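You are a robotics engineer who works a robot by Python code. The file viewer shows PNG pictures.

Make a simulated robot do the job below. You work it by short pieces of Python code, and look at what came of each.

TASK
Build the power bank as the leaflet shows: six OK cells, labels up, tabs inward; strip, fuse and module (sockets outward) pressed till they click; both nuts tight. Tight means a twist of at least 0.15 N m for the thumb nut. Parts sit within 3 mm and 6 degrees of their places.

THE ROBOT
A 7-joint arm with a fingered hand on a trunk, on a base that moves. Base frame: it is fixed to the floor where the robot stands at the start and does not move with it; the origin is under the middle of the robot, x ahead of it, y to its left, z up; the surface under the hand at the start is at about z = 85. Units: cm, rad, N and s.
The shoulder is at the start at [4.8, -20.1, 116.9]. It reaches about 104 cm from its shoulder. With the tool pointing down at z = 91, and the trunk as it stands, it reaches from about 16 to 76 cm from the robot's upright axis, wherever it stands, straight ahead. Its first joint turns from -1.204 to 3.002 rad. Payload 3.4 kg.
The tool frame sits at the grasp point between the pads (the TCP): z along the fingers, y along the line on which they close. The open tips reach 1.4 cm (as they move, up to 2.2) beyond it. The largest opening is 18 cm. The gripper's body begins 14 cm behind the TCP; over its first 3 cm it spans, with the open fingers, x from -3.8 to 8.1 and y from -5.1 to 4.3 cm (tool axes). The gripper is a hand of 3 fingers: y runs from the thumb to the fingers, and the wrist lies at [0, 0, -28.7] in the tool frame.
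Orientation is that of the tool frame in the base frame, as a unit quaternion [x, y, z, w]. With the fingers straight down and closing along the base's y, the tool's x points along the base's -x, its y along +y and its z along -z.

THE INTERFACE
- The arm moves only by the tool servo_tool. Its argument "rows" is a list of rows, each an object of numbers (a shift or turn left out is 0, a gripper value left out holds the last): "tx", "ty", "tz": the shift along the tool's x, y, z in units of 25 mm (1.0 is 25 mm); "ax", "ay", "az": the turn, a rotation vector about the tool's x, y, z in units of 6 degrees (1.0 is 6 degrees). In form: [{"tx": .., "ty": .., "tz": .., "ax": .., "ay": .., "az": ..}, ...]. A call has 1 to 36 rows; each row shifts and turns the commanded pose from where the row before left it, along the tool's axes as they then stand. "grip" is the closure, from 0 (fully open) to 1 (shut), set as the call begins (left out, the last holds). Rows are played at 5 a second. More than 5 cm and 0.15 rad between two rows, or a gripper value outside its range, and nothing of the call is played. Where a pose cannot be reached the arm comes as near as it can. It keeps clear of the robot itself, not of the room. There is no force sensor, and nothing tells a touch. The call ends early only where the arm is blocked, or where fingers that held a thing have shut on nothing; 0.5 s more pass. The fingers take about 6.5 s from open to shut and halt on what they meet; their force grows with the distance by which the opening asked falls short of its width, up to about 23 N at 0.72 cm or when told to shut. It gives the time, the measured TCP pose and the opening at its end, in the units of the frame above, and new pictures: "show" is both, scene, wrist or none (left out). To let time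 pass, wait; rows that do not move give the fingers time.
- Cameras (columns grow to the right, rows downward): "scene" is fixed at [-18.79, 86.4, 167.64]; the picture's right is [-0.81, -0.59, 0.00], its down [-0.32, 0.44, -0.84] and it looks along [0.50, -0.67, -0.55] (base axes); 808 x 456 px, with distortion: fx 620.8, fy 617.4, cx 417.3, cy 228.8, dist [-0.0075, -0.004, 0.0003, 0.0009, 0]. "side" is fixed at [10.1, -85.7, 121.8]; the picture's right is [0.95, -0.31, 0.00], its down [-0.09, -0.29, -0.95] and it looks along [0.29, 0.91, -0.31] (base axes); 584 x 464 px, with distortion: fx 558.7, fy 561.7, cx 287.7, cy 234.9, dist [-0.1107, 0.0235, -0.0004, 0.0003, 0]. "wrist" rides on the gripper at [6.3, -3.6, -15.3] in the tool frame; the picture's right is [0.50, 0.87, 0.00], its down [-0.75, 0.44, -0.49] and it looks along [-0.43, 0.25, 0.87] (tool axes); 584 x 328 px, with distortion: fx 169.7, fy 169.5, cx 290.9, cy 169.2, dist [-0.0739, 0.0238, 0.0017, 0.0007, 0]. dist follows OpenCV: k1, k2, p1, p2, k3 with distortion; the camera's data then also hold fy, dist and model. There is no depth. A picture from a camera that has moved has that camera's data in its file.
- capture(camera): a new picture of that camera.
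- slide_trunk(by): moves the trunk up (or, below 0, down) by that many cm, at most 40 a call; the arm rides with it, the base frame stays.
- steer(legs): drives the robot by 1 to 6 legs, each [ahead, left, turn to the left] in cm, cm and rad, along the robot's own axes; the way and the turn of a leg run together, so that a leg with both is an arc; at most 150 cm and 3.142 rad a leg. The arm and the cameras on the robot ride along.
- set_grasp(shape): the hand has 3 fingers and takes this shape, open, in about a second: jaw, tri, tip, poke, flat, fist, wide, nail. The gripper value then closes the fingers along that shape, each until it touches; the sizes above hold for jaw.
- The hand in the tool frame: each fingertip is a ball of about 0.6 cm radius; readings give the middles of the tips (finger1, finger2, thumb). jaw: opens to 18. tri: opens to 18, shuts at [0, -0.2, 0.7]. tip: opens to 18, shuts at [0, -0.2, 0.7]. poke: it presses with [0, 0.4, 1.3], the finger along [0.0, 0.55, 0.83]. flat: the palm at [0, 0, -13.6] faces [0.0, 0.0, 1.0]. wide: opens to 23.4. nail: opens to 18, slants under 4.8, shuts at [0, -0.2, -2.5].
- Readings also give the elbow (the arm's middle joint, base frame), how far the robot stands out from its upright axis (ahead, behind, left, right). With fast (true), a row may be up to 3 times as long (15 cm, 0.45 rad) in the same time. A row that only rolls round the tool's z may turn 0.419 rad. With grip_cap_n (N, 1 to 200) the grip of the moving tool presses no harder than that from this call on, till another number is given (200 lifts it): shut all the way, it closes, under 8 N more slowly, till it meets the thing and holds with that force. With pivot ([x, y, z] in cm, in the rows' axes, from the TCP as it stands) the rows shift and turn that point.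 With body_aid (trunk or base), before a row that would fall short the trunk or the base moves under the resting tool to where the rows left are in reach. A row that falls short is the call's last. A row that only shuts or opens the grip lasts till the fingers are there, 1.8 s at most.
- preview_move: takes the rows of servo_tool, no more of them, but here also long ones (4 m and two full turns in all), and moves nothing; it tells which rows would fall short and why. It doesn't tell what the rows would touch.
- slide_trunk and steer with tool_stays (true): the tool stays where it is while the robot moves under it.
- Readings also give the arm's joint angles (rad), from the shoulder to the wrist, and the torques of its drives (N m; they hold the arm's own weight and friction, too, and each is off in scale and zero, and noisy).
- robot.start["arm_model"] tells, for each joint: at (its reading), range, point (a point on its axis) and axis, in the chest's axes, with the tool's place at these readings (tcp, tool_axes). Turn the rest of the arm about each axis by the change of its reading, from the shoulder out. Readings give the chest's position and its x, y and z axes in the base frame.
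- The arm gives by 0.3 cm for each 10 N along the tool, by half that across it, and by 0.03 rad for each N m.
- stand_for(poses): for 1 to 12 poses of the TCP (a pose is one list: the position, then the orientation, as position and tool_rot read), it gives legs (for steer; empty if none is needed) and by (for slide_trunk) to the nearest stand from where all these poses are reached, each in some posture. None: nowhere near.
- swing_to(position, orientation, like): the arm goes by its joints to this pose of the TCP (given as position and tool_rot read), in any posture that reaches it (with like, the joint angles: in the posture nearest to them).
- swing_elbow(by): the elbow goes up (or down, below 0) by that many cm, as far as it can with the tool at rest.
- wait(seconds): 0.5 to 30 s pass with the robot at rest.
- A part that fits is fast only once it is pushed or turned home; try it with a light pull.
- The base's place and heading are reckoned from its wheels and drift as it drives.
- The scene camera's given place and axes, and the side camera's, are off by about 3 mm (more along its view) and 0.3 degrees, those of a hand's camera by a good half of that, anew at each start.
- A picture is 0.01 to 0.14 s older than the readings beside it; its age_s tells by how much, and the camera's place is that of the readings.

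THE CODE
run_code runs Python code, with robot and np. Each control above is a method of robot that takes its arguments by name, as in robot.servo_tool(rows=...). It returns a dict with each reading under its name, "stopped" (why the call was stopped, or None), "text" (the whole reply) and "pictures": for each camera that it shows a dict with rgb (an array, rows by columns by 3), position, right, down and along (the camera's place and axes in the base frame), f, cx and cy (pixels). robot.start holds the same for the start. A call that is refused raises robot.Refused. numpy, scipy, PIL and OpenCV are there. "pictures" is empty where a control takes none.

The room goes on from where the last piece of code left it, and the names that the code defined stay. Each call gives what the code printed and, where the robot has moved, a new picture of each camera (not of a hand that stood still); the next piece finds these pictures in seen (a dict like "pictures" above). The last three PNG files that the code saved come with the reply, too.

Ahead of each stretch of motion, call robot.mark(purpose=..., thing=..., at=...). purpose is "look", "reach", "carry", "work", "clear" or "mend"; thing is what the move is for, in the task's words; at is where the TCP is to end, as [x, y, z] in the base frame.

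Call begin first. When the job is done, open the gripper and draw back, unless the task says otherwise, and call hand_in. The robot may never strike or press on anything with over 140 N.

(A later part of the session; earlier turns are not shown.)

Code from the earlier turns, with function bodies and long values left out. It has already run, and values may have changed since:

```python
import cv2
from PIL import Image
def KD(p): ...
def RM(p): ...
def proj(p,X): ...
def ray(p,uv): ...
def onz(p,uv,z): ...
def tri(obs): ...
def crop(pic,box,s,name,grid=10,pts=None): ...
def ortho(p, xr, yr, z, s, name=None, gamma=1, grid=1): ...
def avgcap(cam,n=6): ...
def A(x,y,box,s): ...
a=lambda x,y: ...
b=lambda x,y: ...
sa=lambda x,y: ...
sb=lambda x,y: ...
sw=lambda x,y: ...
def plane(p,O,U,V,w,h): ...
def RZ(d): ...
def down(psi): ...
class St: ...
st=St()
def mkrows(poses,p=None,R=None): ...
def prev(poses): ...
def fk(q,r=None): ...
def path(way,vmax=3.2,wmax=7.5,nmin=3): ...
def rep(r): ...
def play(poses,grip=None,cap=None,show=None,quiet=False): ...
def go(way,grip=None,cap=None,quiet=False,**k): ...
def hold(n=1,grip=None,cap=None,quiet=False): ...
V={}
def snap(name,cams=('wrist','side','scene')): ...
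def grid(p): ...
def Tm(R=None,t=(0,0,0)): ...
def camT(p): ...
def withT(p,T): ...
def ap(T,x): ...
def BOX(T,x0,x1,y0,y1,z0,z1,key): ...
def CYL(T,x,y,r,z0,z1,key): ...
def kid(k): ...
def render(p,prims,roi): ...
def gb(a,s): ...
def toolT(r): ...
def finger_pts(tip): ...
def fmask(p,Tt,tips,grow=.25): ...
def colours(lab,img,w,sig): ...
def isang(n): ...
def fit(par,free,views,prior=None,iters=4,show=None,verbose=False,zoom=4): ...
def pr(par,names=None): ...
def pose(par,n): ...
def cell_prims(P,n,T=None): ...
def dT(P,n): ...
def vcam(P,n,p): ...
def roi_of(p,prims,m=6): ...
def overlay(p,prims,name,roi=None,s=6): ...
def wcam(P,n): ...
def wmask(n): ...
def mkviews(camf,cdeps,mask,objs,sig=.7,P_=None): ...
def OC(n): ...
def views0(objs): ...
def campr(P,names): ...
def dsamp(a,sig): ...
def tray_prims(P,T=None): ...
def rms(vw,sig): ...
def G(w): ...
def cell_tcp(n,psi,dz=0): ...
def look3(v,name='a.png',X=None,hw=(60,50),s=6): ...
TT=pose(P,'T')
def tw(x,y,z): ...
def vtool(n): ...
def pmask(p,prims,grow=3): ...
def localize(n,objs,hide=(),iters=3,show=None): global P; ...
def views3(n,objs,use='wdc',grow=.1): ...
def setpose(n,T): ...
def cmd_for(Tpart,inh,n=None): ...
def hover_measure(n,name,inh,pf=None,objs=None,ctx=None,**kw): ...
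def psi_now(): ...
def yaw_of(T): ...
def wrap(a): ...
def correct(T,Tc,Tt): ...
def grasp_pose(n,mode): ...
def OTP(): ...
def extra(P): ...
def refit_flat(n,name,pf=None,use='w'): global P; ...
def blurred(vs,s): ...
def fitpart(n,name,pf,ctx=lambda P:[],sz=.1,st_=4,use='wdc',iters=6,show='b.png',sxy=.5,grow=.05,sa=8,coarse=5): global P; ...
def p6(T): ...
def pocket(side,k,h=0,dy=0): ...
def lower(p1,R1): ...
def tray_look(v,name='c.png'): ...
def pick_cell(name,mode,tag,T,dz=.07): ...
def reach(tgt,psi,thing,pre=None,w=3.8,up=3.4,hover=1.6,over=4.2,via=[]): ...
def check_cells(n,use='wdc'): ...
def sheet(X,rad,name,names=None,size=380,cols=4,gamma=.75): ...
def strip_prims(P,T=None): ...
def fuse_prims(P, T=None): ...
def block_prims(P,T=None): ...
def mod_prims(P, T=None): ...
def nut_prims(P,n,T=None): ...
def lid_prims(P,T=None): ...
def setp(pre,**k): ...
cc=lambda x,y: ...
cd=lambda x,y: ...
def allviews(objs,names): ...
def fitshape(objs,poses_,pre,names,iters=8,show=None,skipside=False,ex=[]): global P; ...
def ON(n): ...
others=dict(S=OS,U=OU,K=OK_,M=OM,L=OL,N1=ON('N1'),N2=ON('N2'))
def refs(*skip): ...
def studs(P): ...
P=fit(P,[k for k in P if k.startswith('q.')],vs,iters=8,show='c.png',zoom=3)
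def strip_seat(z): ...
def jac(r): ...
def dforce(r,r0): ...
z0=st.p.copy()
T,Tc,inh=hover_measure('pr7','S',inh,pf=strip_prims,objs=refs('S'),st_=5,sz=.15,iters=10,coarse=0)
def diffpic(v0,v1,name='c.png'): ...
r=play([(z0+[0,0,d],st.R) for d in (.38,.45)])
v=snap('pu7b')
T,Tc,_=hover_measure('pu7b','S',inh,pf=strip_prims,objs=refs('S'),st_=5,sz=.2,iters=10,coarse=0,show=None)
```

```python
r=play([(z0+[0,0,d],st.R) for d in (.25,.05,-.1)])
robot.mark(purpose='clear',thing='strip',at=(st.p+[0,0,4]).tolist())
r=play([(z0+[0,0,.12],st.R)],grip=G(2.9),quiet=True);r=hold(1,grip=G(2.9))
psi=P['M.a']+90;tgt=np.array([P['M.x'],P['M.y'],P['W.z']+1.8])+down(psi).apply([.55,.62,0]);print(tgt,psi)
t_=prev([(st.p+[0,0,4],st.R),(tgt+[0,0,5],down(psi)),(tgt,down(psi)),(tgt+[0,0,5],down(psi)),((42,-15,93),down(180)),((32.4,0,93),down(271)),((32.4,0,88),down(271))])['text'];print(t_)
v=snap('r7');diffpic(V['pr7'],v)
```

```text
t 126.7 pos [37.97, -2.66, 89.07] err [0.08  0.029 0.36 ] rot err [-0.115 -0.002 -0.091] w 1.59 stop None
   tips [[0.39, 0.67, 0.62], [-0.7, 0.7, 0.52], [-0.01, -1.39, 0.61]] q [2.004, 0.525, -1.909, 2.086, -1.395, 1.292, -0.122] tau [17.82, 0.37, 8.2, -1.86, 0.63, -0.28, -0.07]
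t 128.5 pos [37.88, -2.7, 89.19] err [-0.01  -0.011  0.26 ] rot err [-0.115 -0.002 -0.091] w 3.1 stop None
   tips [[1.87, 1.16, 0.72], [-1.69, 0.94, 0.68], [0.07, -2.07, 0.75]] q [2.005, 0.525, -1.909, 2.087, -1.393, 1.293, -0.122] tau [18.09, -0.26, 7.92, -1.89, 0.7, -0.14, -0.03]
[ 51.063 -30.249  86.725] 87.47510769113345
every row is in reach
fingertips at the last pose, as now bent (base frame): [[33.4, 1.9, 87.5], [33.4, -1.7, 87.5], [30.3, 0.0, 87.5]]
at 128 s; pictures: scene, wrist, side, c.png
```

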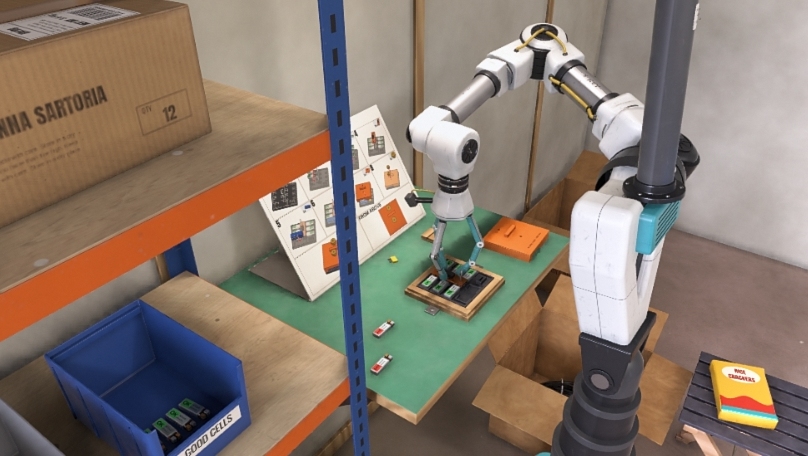

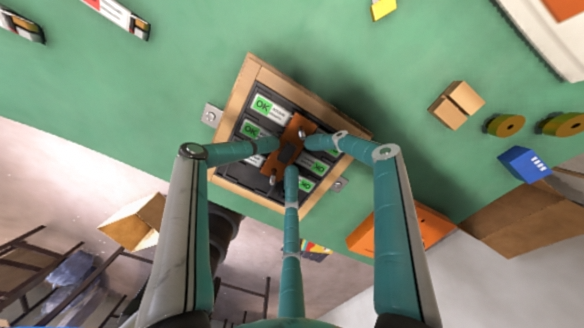

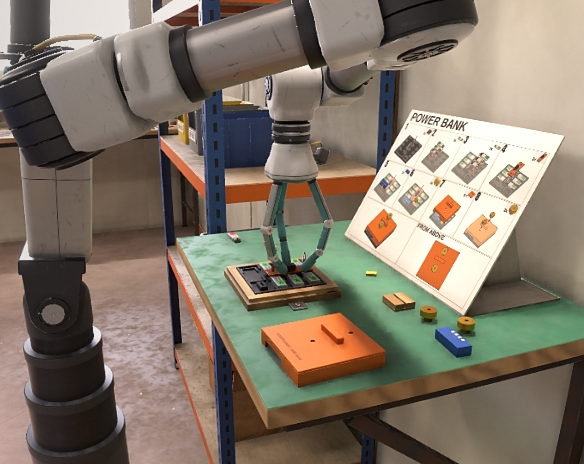

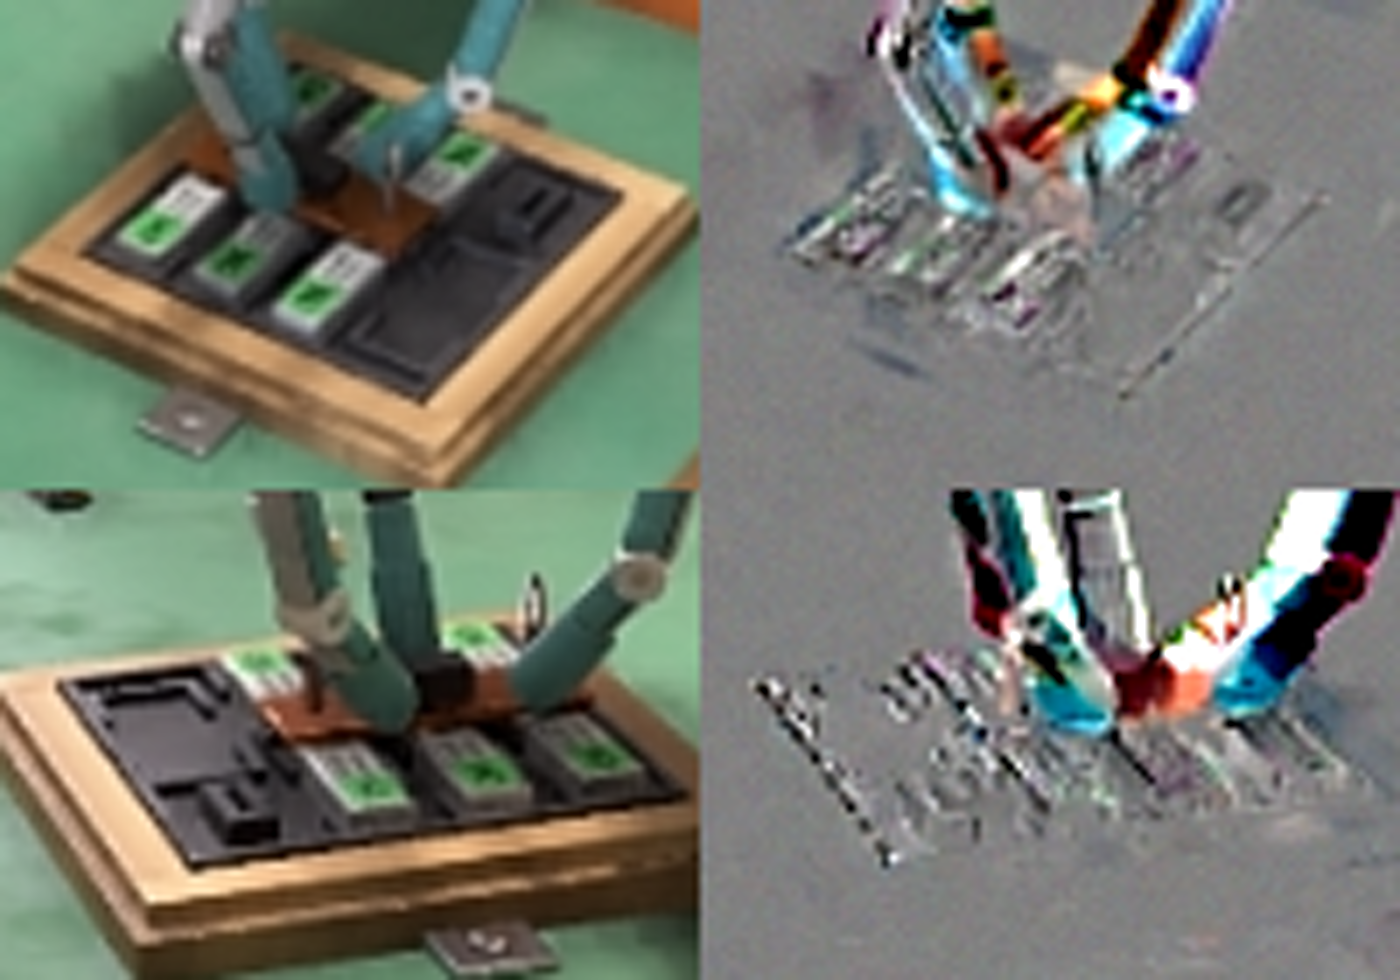

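```python
others.pop('S');setpose('S',TT@Tm(RZ(-.5),[1.59,-.02,2.53]))
def extra(P): return strip_prims(P)
reach(tgt,psi,'module',w=4.5,up=3.6,over=5.2,hover=2.0)
v=snap('a8');look3(v)
T=localize('a8',refs('M'));refit_flat('a8','M',mod_prims);crop(v['wrist'],(255,110,325,180),16,'c.png')
```

```text
t 134.3 pos [50.99, -30.27, 88.69] err [-0.103  0.029  0.215] rot err [ 0.162 -0.004  0.256] w 4.5 stop None
   tips [[2.46, 1.39, 0.87], [-2.47, 1.39, 0.66], [-0.05, -2.89, 0.67]] q [2.098, 1.082, -2.117, 1.77, -1.408, 1.379, 0.66] tau [16.4, -4.22, 10.3, -2.02, 0.7, -0.17, -0.11]
a8.x=-0.210(0.011)  a8.y=0.140(0.015)  a8.z=-0.076(0.017)  a8.rx=0.168(0.037)  a8.ry=0.222(0.046)  a8.rz=0.132(0.033)
tool [ 50.962 -30.301  88.553] minus cmd [-0.13  -0.001  0.078]
M.x=51.658(0.008)  M.y=-29.592(0.010)  M.a=-1.427(0.349)
at 134 s; pictures: scene, wrist, side, a.png, b.png, c.png
```

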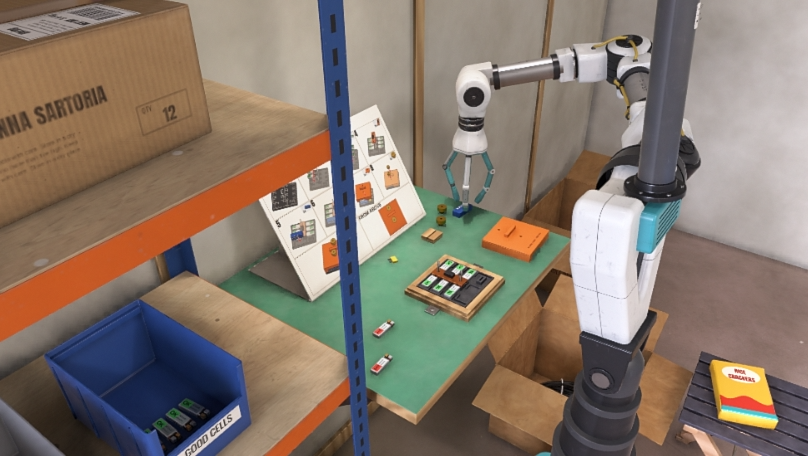

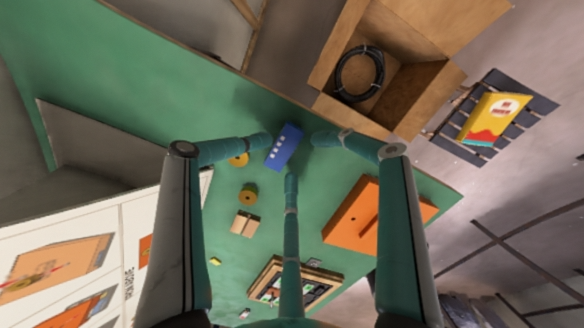

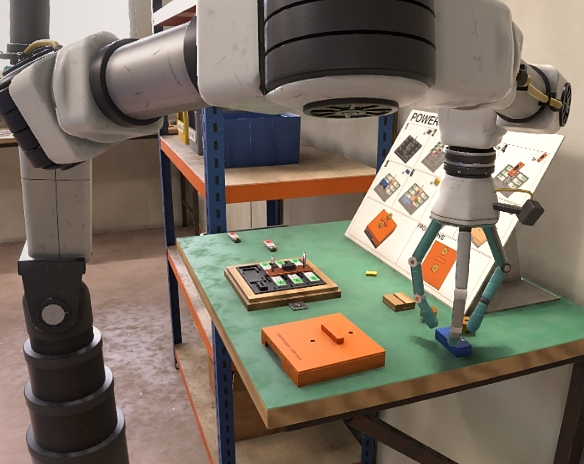

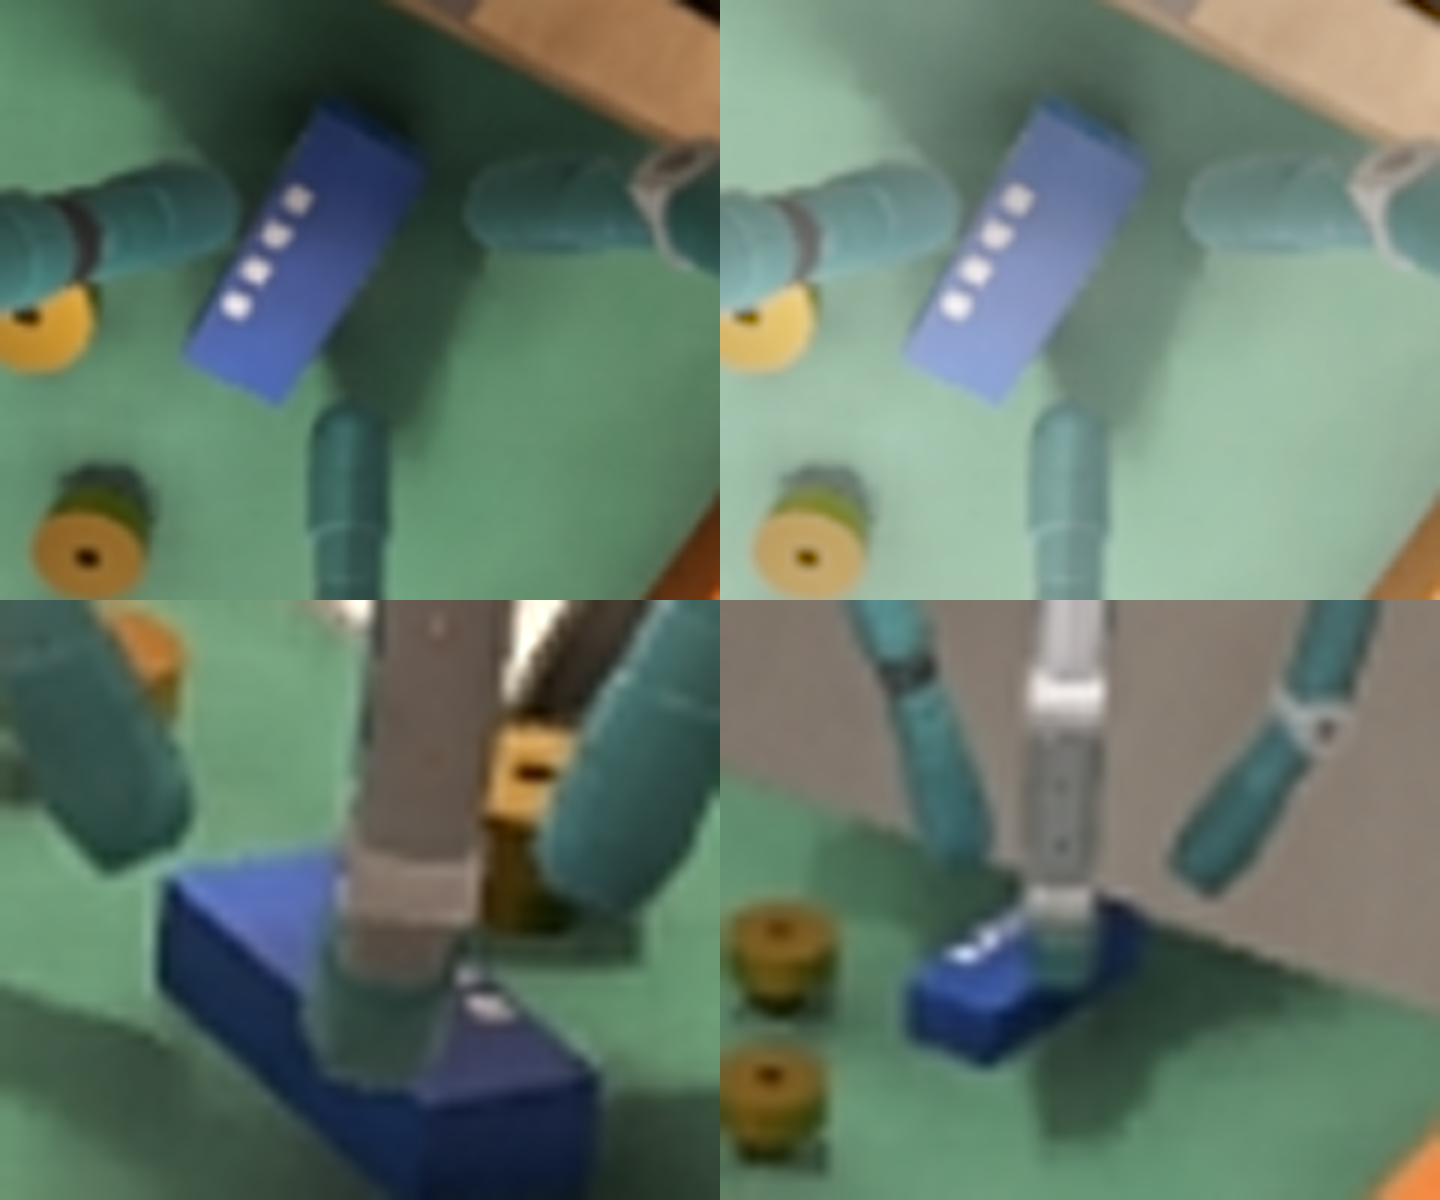

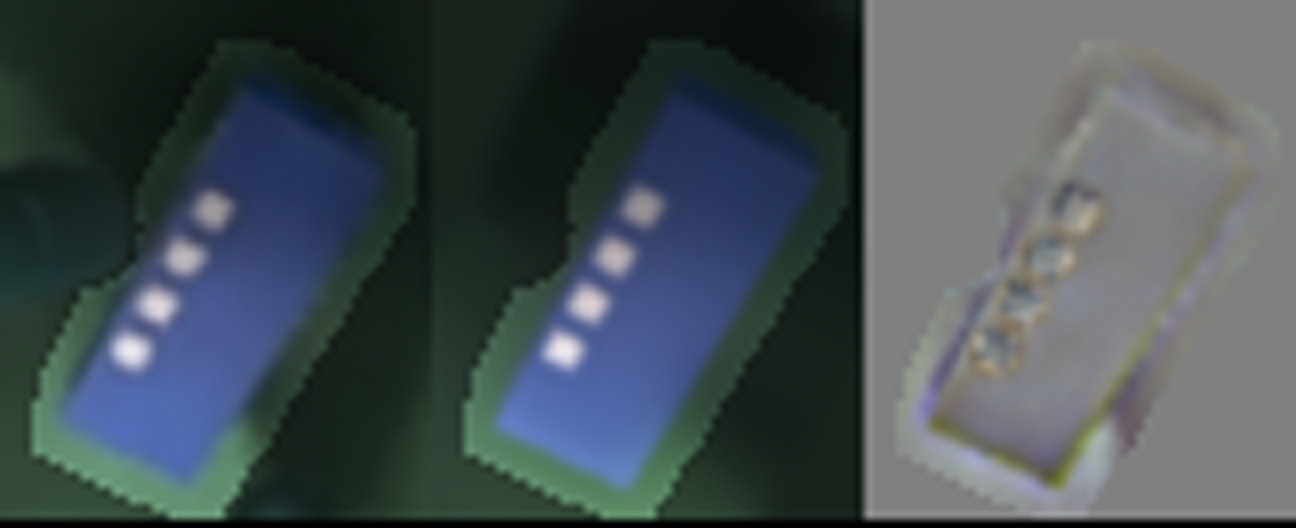

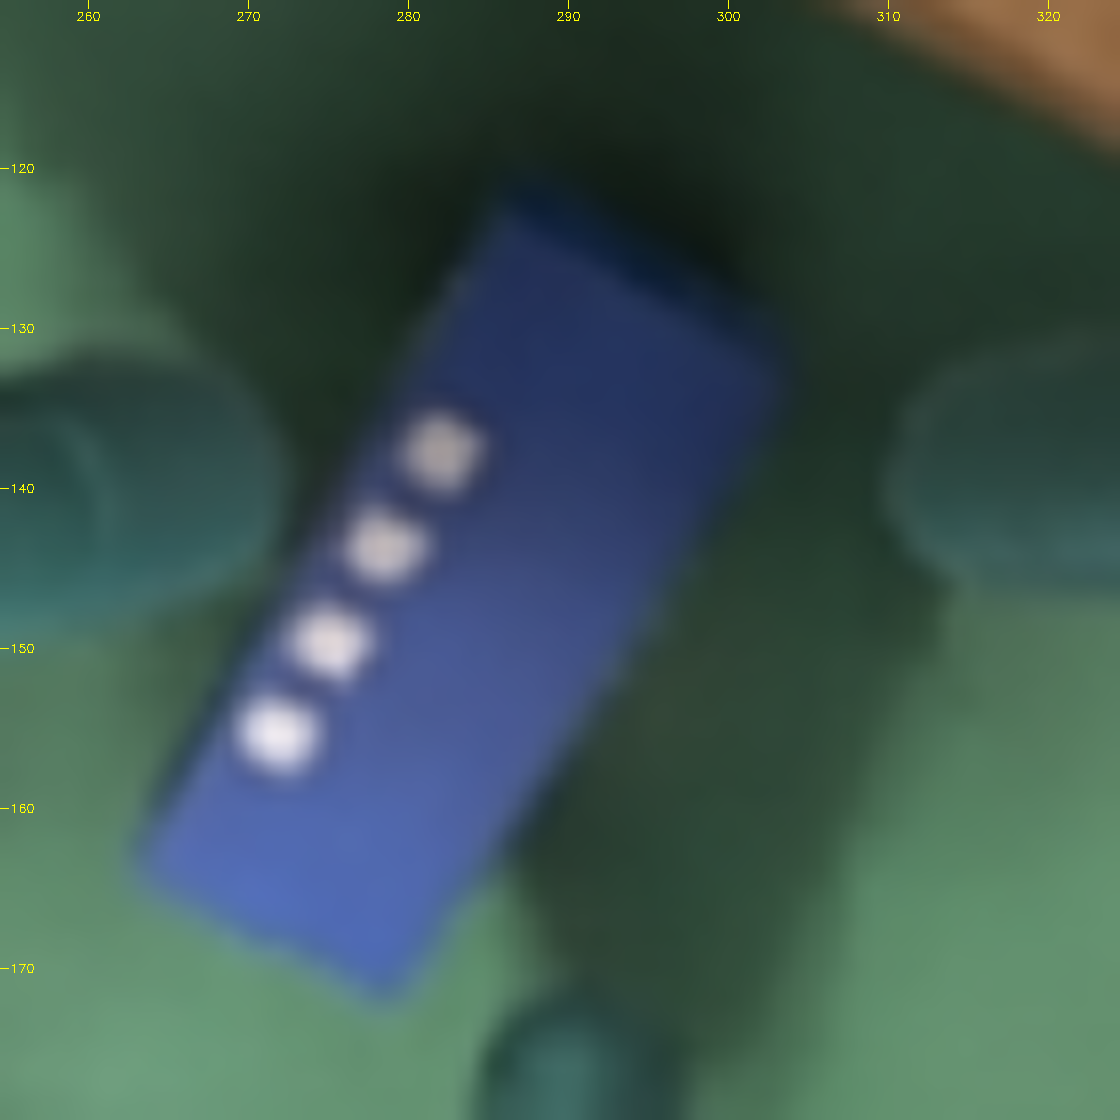

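```python
print(st.p, yaw_of)
look3(V['a8'])
```

```text
[ 51.093 -30.299  88.475] <function yaw_of at 0x7f075aa2fba0>
at 134 s; pictures: a.png
```

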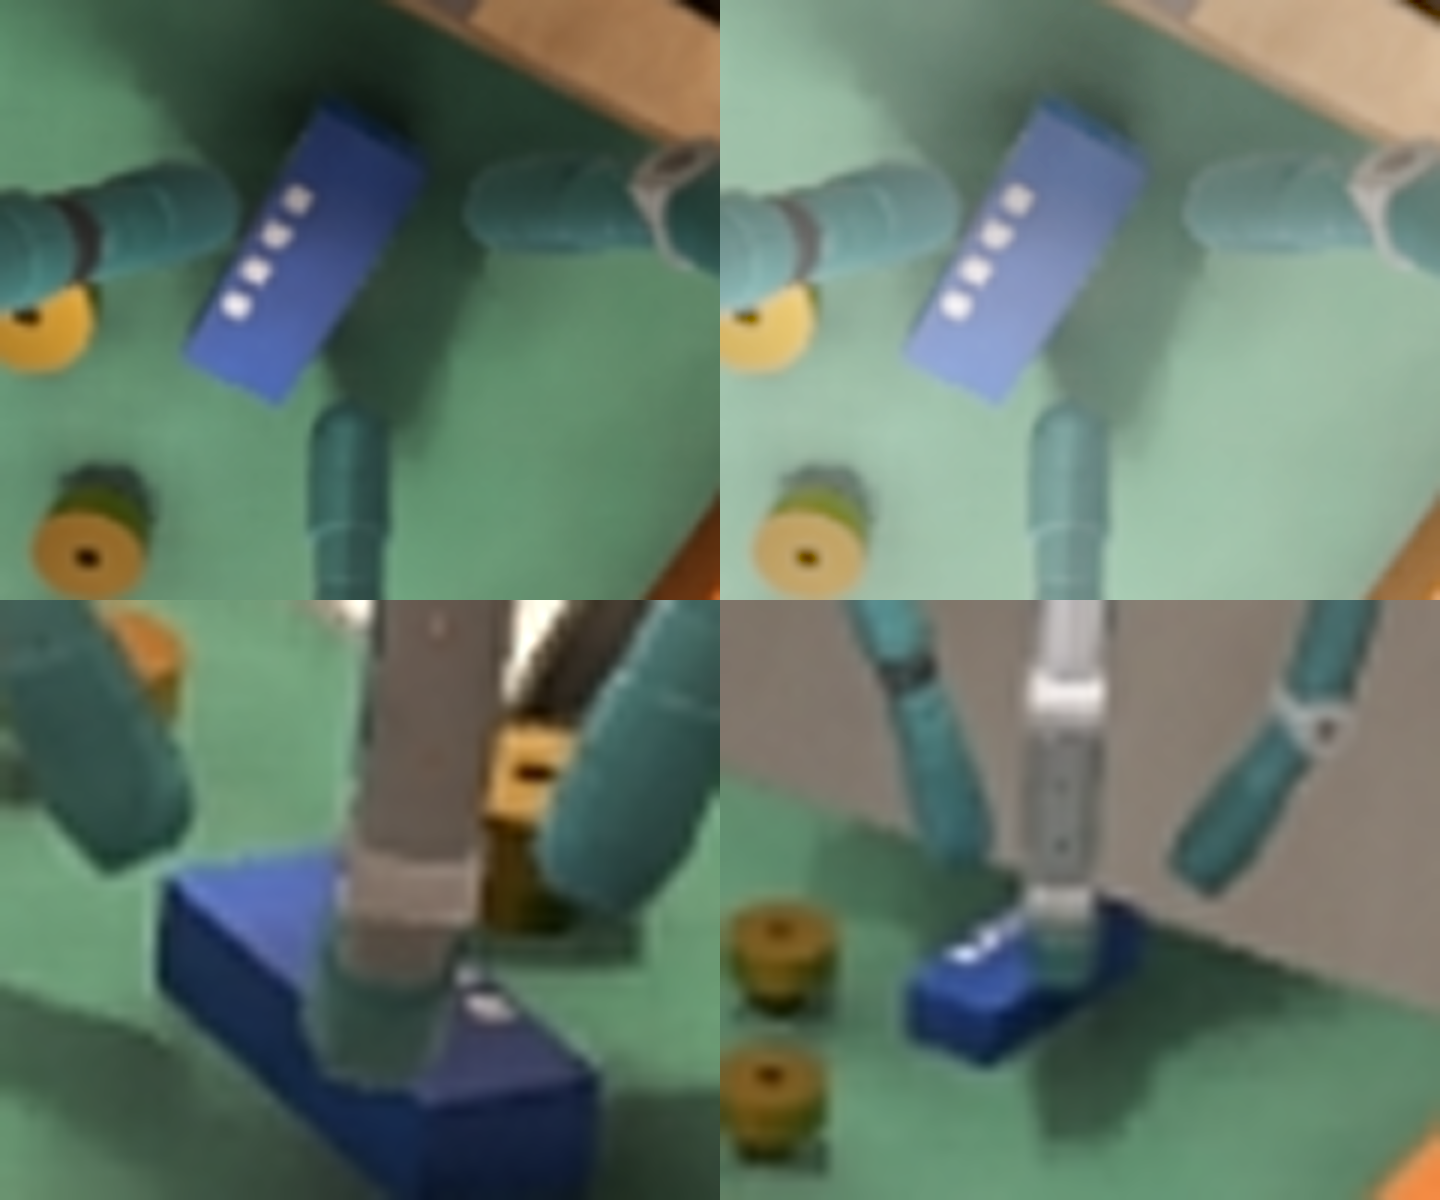

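```python
v=V['a8']
Image.fromarray(cv2.resize(v['scene']['rgb'],None,fx=2,fy=2,interpolation=cv2.INTER_CUBIC)).save('a.png')
Image.fromarray(cv2.resize(v['side']['rgb'],None,fx=2.5,fy=2.5,interpolation=cv2.INTER_CUBIC)).save('b.png')
Image.fromarray(cv2.resize(v['wrist']['rgb'],None,fx=3,fy=3,interpolation=cv2.INTER_CUBIC)).save('c.png')
print(st.last['text'])
print({k:round(x,3) for k,x in P.items() if k[:2] in('m.','M.','s.','S.','T.','t.','u.','U.','k.','K.','l.','L.','n.')})
```

```text
time_s: 134.3
position: [50.99, -30.27, 88.69]
tool_rot: [-0.693, 0.721, 0.001, 0.001]
grip_width: 4.5
shape: jaw
fingertips: [[2.46, 1.39, 0.87], [-2.47, 1.39, 0.66], [-0.05, -2.89, 0.67]]
joint angles: [2.098, 1.082, -2.117, 1.77, -1.408, 1.379, 0.66]
joint torques: [16.4, -4.22, 10.3, -2.02, 0.7, -0.17, -0.11]
elbow: [24.1, -52.75, 124.02]
joints allow a turn about the tool's z of: [2.269, -3.665]
trunk travel left (down, up): [-27.6, 26.6]
robot x, y, heading: [0.1, -0.16, 0.003]
stands out: [59.9, 25.5, 23.7, 61.5]
chest position: [3.21, -0.57, 117.04]
chest axes: [[0.9953, 0.0005, -0.0968], [0.0, 1.0, 0.0053], [0.0968, -0.0053, 0.9953]]
{'T.x': np.float64(35.928), 'T.y': np.float64(-2.318), 'T.a': np.float64(1.204), 't.floor': np.float64(1.612), 't.rib': np.float64(2.02), 't.out': np.float64(7.399), 't.top': np.float64(1.864), 't.base': np.float64(7.79), 't.bh': np.float64(1.15), 't.ear': np.float64(10.005), 't.rim': np.float64(5.703), 't.rimh': np.float64(2.064), 't.px': np.float64(1.616), 't.pitch': np.float64(2.801), 't.pw': np.float64(0.873), 't.th': np.float64(0.283), 't.r1': np.float64(1.64), 't.r2': np.float64(4.067), 't.y1': np.float64(5.391), 't.y0': np.float64(0.303), 't.sp0': np.float64(-2.373), 't.spw': np.float64(0.275), 't.sph': np.float64(2.473), 't.sx': np.float64(1.61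), 't.sp': np.float64(2.816), 't.sr': np.float64(0.245), 't.sr2': np.float64(0.226), 't.s1': np.float64(4.291), 't.s2': np.float64(5.378), 't.mx': np.float64(-4.193), 't.my': np.float64(1.795), 't.mw': np.float64(1.155), 't.ml': np.float64(2.842), 't.mh': np.float64(2.008), 't.fx': np.float64(-4.205), 't.fy': np.float64(-3.629), 't.fw': np.float64(0.588), 't.fw0': np.float64(0.16), 't.fl': np.float64(1.183), 't.fl0': np.float64(0.763), 't.fh': np.float64(2.369), 't.in': np.float64(6.074), 'S.x': np.float64(37.518), 'S.y': np.float64(-2.305), 'S.a': np.float64(0.704), 's.l': np.float64(3.888), 's.w': np.float64(1.29), 's.t': np.float64(0.266), 's.kl': np.float64(1.067), 's.kw': np.float64(0.561), 's.kh': np.float64(1.15), 's.hp': np.float64(2.803), 's.hr': np.float64(0.319), 'U.x': np.float64(52.805), 'U.y': np.float64(-2.707), 'U.z': np.float64(85.171), 'U.a': np.float64(60.408), 'u.l': np.float64(0.608), 'u.w': np.float64(0.934), 'u.t': np.float64(0.232), 'u.bl': np.float64(1.26), 'u.b0': np.float64(0.185), 'u.b1': np.float64(0.721), 'K.x': np.float64(51.286), 'K.y': np.float64(-15.557), 'K.a': np.float64(1.295), 'k.l': np.float64(1.804), 'k.w': np.float64(2.014), 'k.h0': np.float64(0.678), 'k.h': np.float64(1.14), 'k.s': np.float64(0.173), 'n.r0': 0.65, 'n.h0': np.float64(0.81), 'n.r': np.float64(1.208), 'n.h': np.float64(1.769), 'n.hr': np.float64(0.272), 'M.x': np.float64(51.658), 'M.y': np.float64(-29.592), 'M.a': np.float64(-1.427), 'm.w': np.float64(1.102), 'm.l': np.float64(2.796), 'm.h': np.float64(1.418), 'm.lx': np.float64(0.758), 'm.lw': np.float64(0.227), 'm.ll': np.float64(0.232), 'm.ly': np.float64(-0.045), 'm.lp': np.float64(0.805), 'L.x': np.float64(34.223), 'L.y': np.float64(-25.67), 'L.a': np.float64(5.306), 'l.l': np.float64(6.026), 'l.w': np.float64(6.009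), 'l.h': np.float64(2.138), 'l.kx': np.float64(1.605), 'l.kw': np.float64(0.461), 'l.kl': np.float64(2.403), 'l.kh': np.float64(3.036), 'l.w0': np.float64(-1.002), 'l.w1': np.float64(4.728), 'l.wh': np.float64(1.103), 'l.hx': np.float64(1.614), 'l.hp': np.float64(2.793), 'l.hr': np.float64(0.297), 'S.z': np.float64(87.455), 'S.rx': np.float64(0.0), 'S.ry': np.float64(0.0)}
at 134 s; pictures: a.png, b.png, c.png
```

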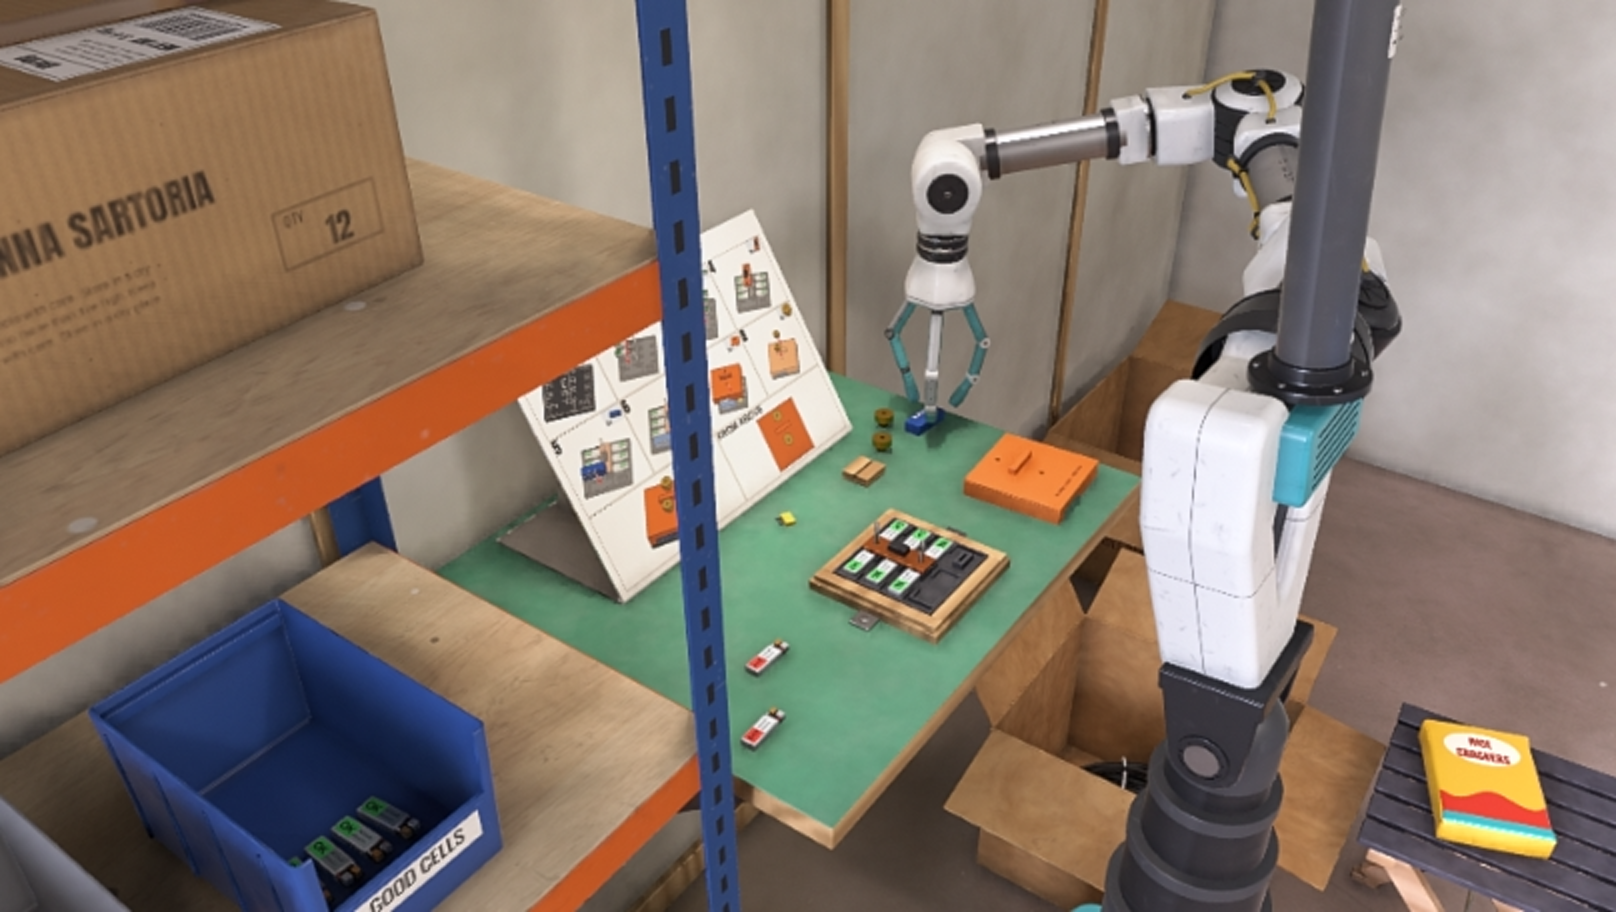

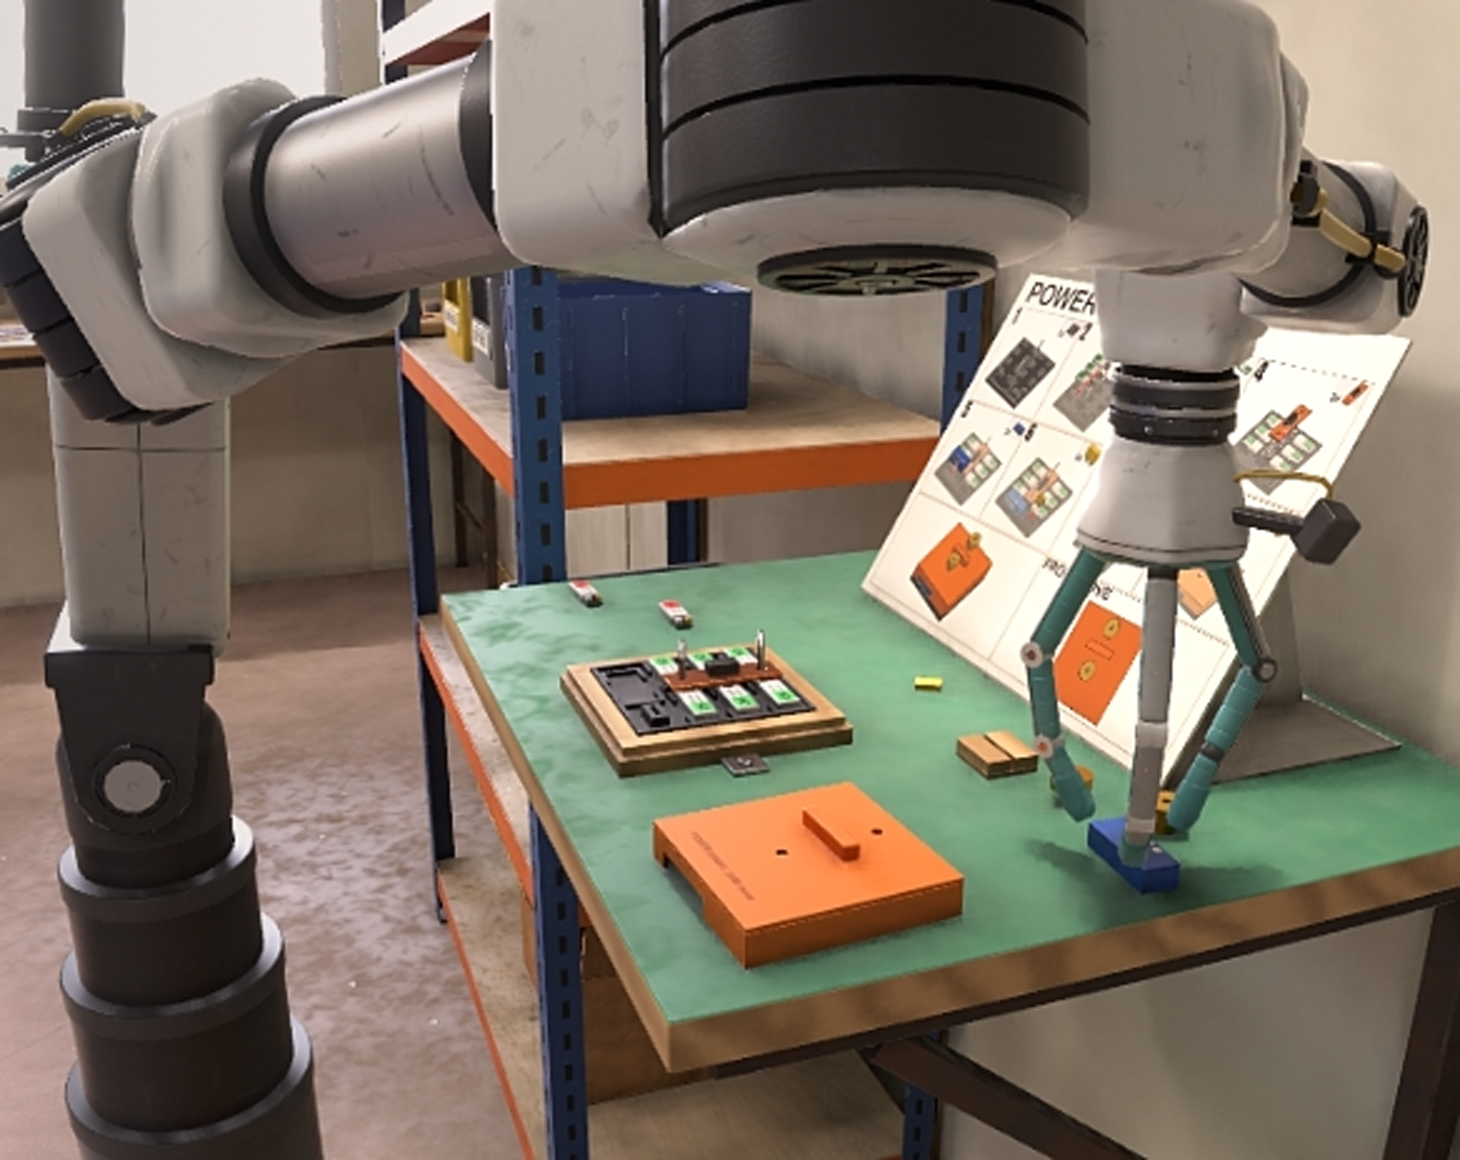

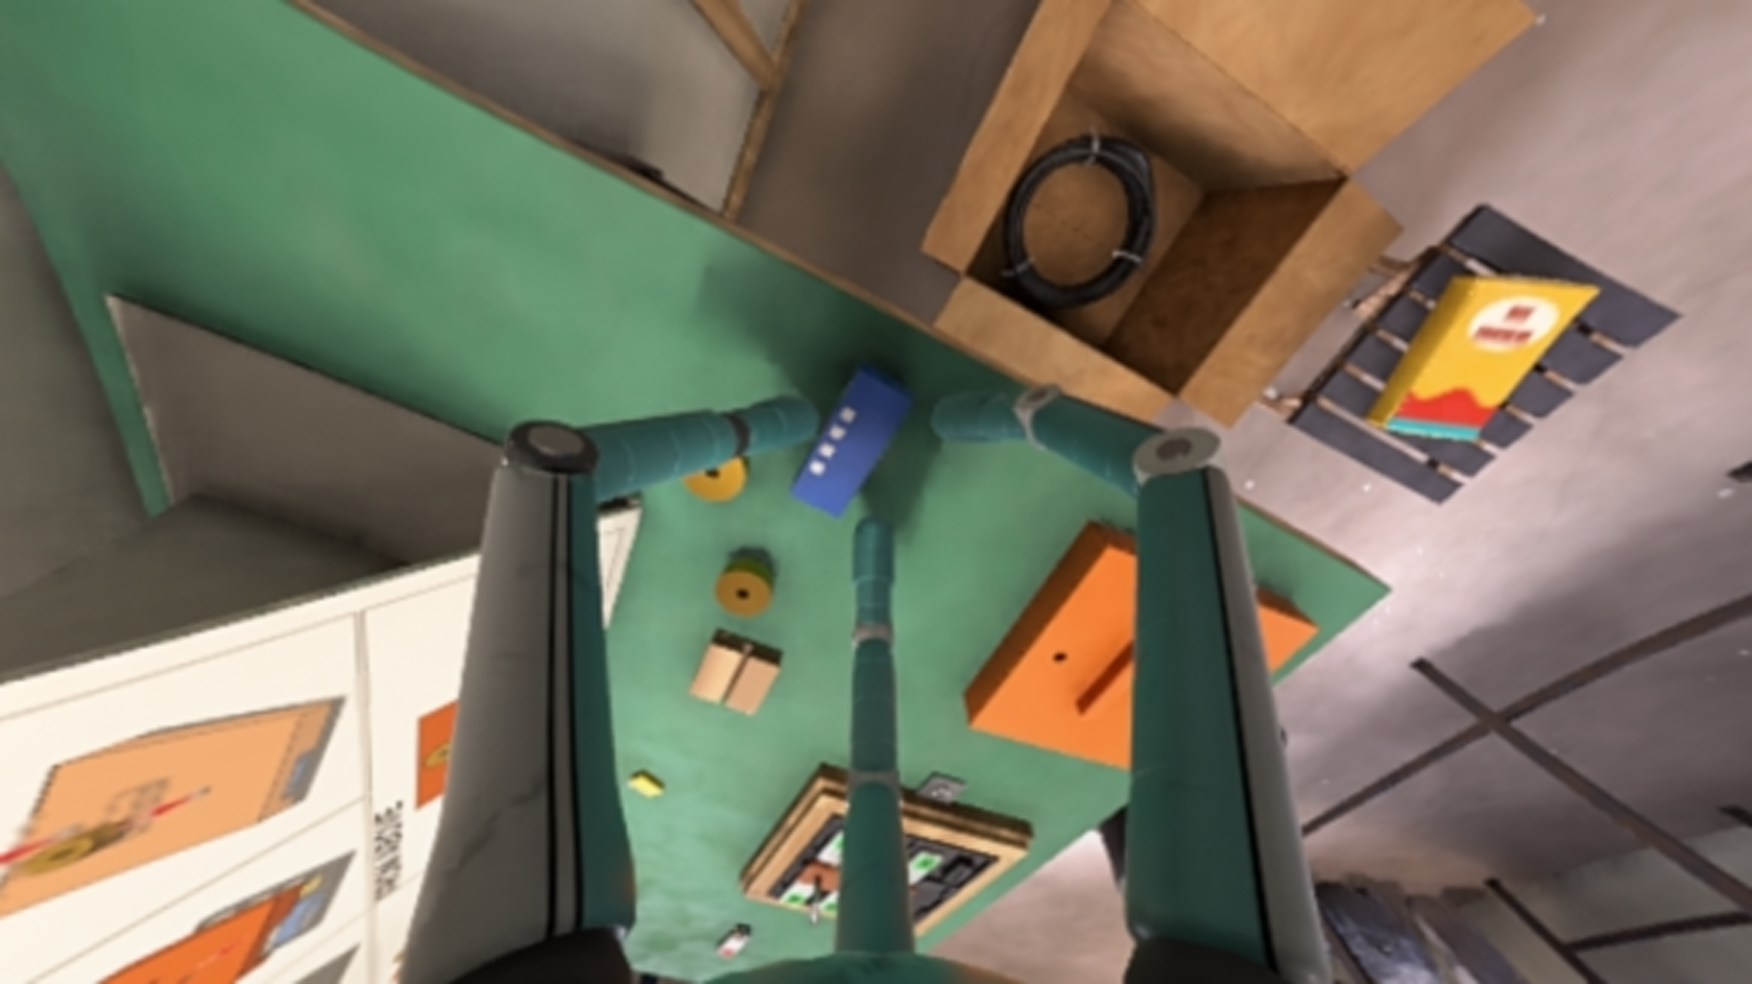

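```python
psi=P['M.a']+90
tgt=np.array([P['M.x'],P['M.y'],P['W.z']+1.75])+down(psi).apply([.68,.62,0])
offm=T[:3,3]-st.p
dpsi=wrap(yaw_of(T)-yaw_of(Tm(st.R,st.p)))
print(tgt,offm,dpsi)
robot.mark(purpose='reach',thing='module',at=np.round(tgt,2).tolist())
lower(tgt-offm,down(psi-dpsi))
hold(1,grip=1,cap=6)
v=snap('g8');look3(v);print(st.last['fingertips'])
```

```text
[ 51.021 -30.257  86.675] [-0.13  -0.001  0.078] 144.79776533306506
Traceback (most recent call last):
  File "code62", line 7, in <module>
    lower(tgt-offm,down(psi-dpsi))
    ~~~~~^^^^^^^^^^^^^^^^^^^^^^^^^
  File "code23", line 3, in lower
    dz=st.p[2]-p1[2];return play([(p1+[0,0,dz*f],R1) for f in (.9,.7,.4,.15,0)])
                            ~~~~^^^^^^^^^^^^^^^^^^^^^^^^^^^^^^^^^^^^^^^^^^^^^^^^
  File "code7", line 25, in play
    r=robot.servo_tool(**kw);st.p=np.array(ch[-1][0],float);st.R=ch[-1][1];st.last=r
Refused: row 1 steps farther than a row can; nothing moved
at 134 s; pictures: scene, wrist, side
```

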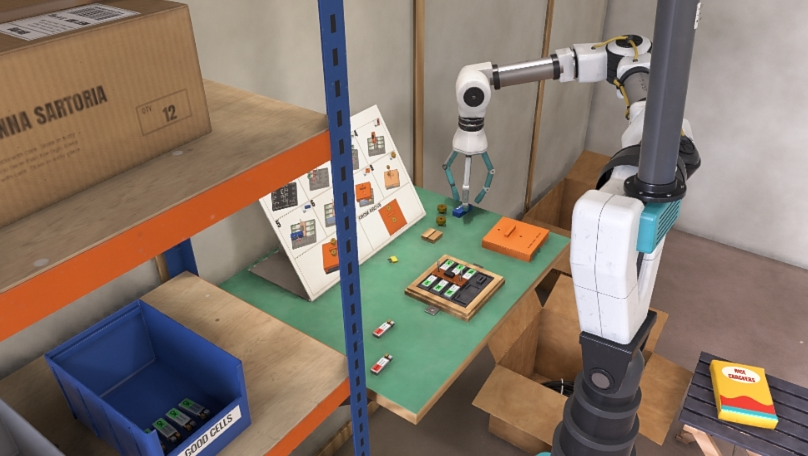

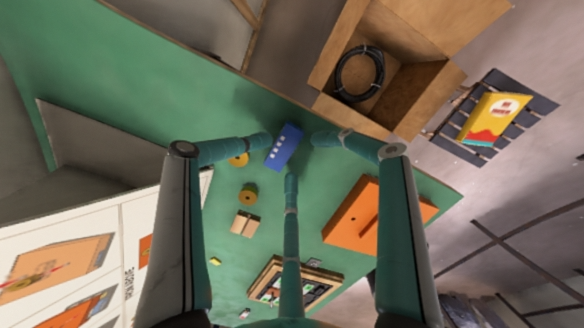

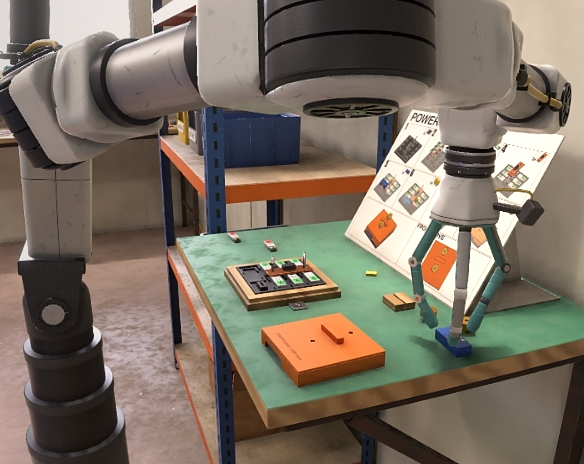

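```python
def psi_of(X):
    M=X[:3,:3] if isinstance(X,np.ndarray) else X.as_matrix()
    return np.degrees(np.arctan2(-M[0,1],M[1,1]))%360
dpsi=wrap(psi_of(T)-psi_of(st.R));print(psi_of(T),psi_of(st.R),psi)
assert abs(dpsi)<1
lower(tgt-offm,down(psi-dpsi))
hold(1,grip=1,cap=6)
v=snap('g8');look3(v);print(st.last['fingertips'])
```

```text
87.91551941934912 87.47510769113345 88.573376145173
t 135.8 pos [51.16, -30.25, 86.8] err [0.009 0.006 0.204] rot err [ 0.162 -0.003 -0.078] w 4.5 stop None
   tips [[2.46, 1.39, 0.87], [-2.47, 1.39, 0.66], [-0.05, -2.89, 0.67]] q [2.063, 1.079, -2.121, 1.765, -1.428, 1.346, 0.653] tau [16.22, -4.64, 9.73, -1.01, 0.74, -0.24, -0.01]
t 137.6 pos [51.1, -30.06, 86.76] err [-0.051  0.196  0.164] rot err [ 0.162 -0.003 -0.078] w 2.64 stop None
   tips [[0.66, 0.76, 0.47], [-0.81, 0.84, 0.53], [-0.01, -2.12, 0.75]] q [2.061, 1.077, -2.121, 1.766, -1.428, 1.346, 0.654] tau [17.05, -4.13, 9.41, -1.67, 0.81, -0.13, -0.08]
[[0.66, 0.76, 0.47], [-0.81, 0.84, 0.53], [-0.01, -2.12, 0.75]]
at 138 s; pictures: scene, wrist, side, a.png
```

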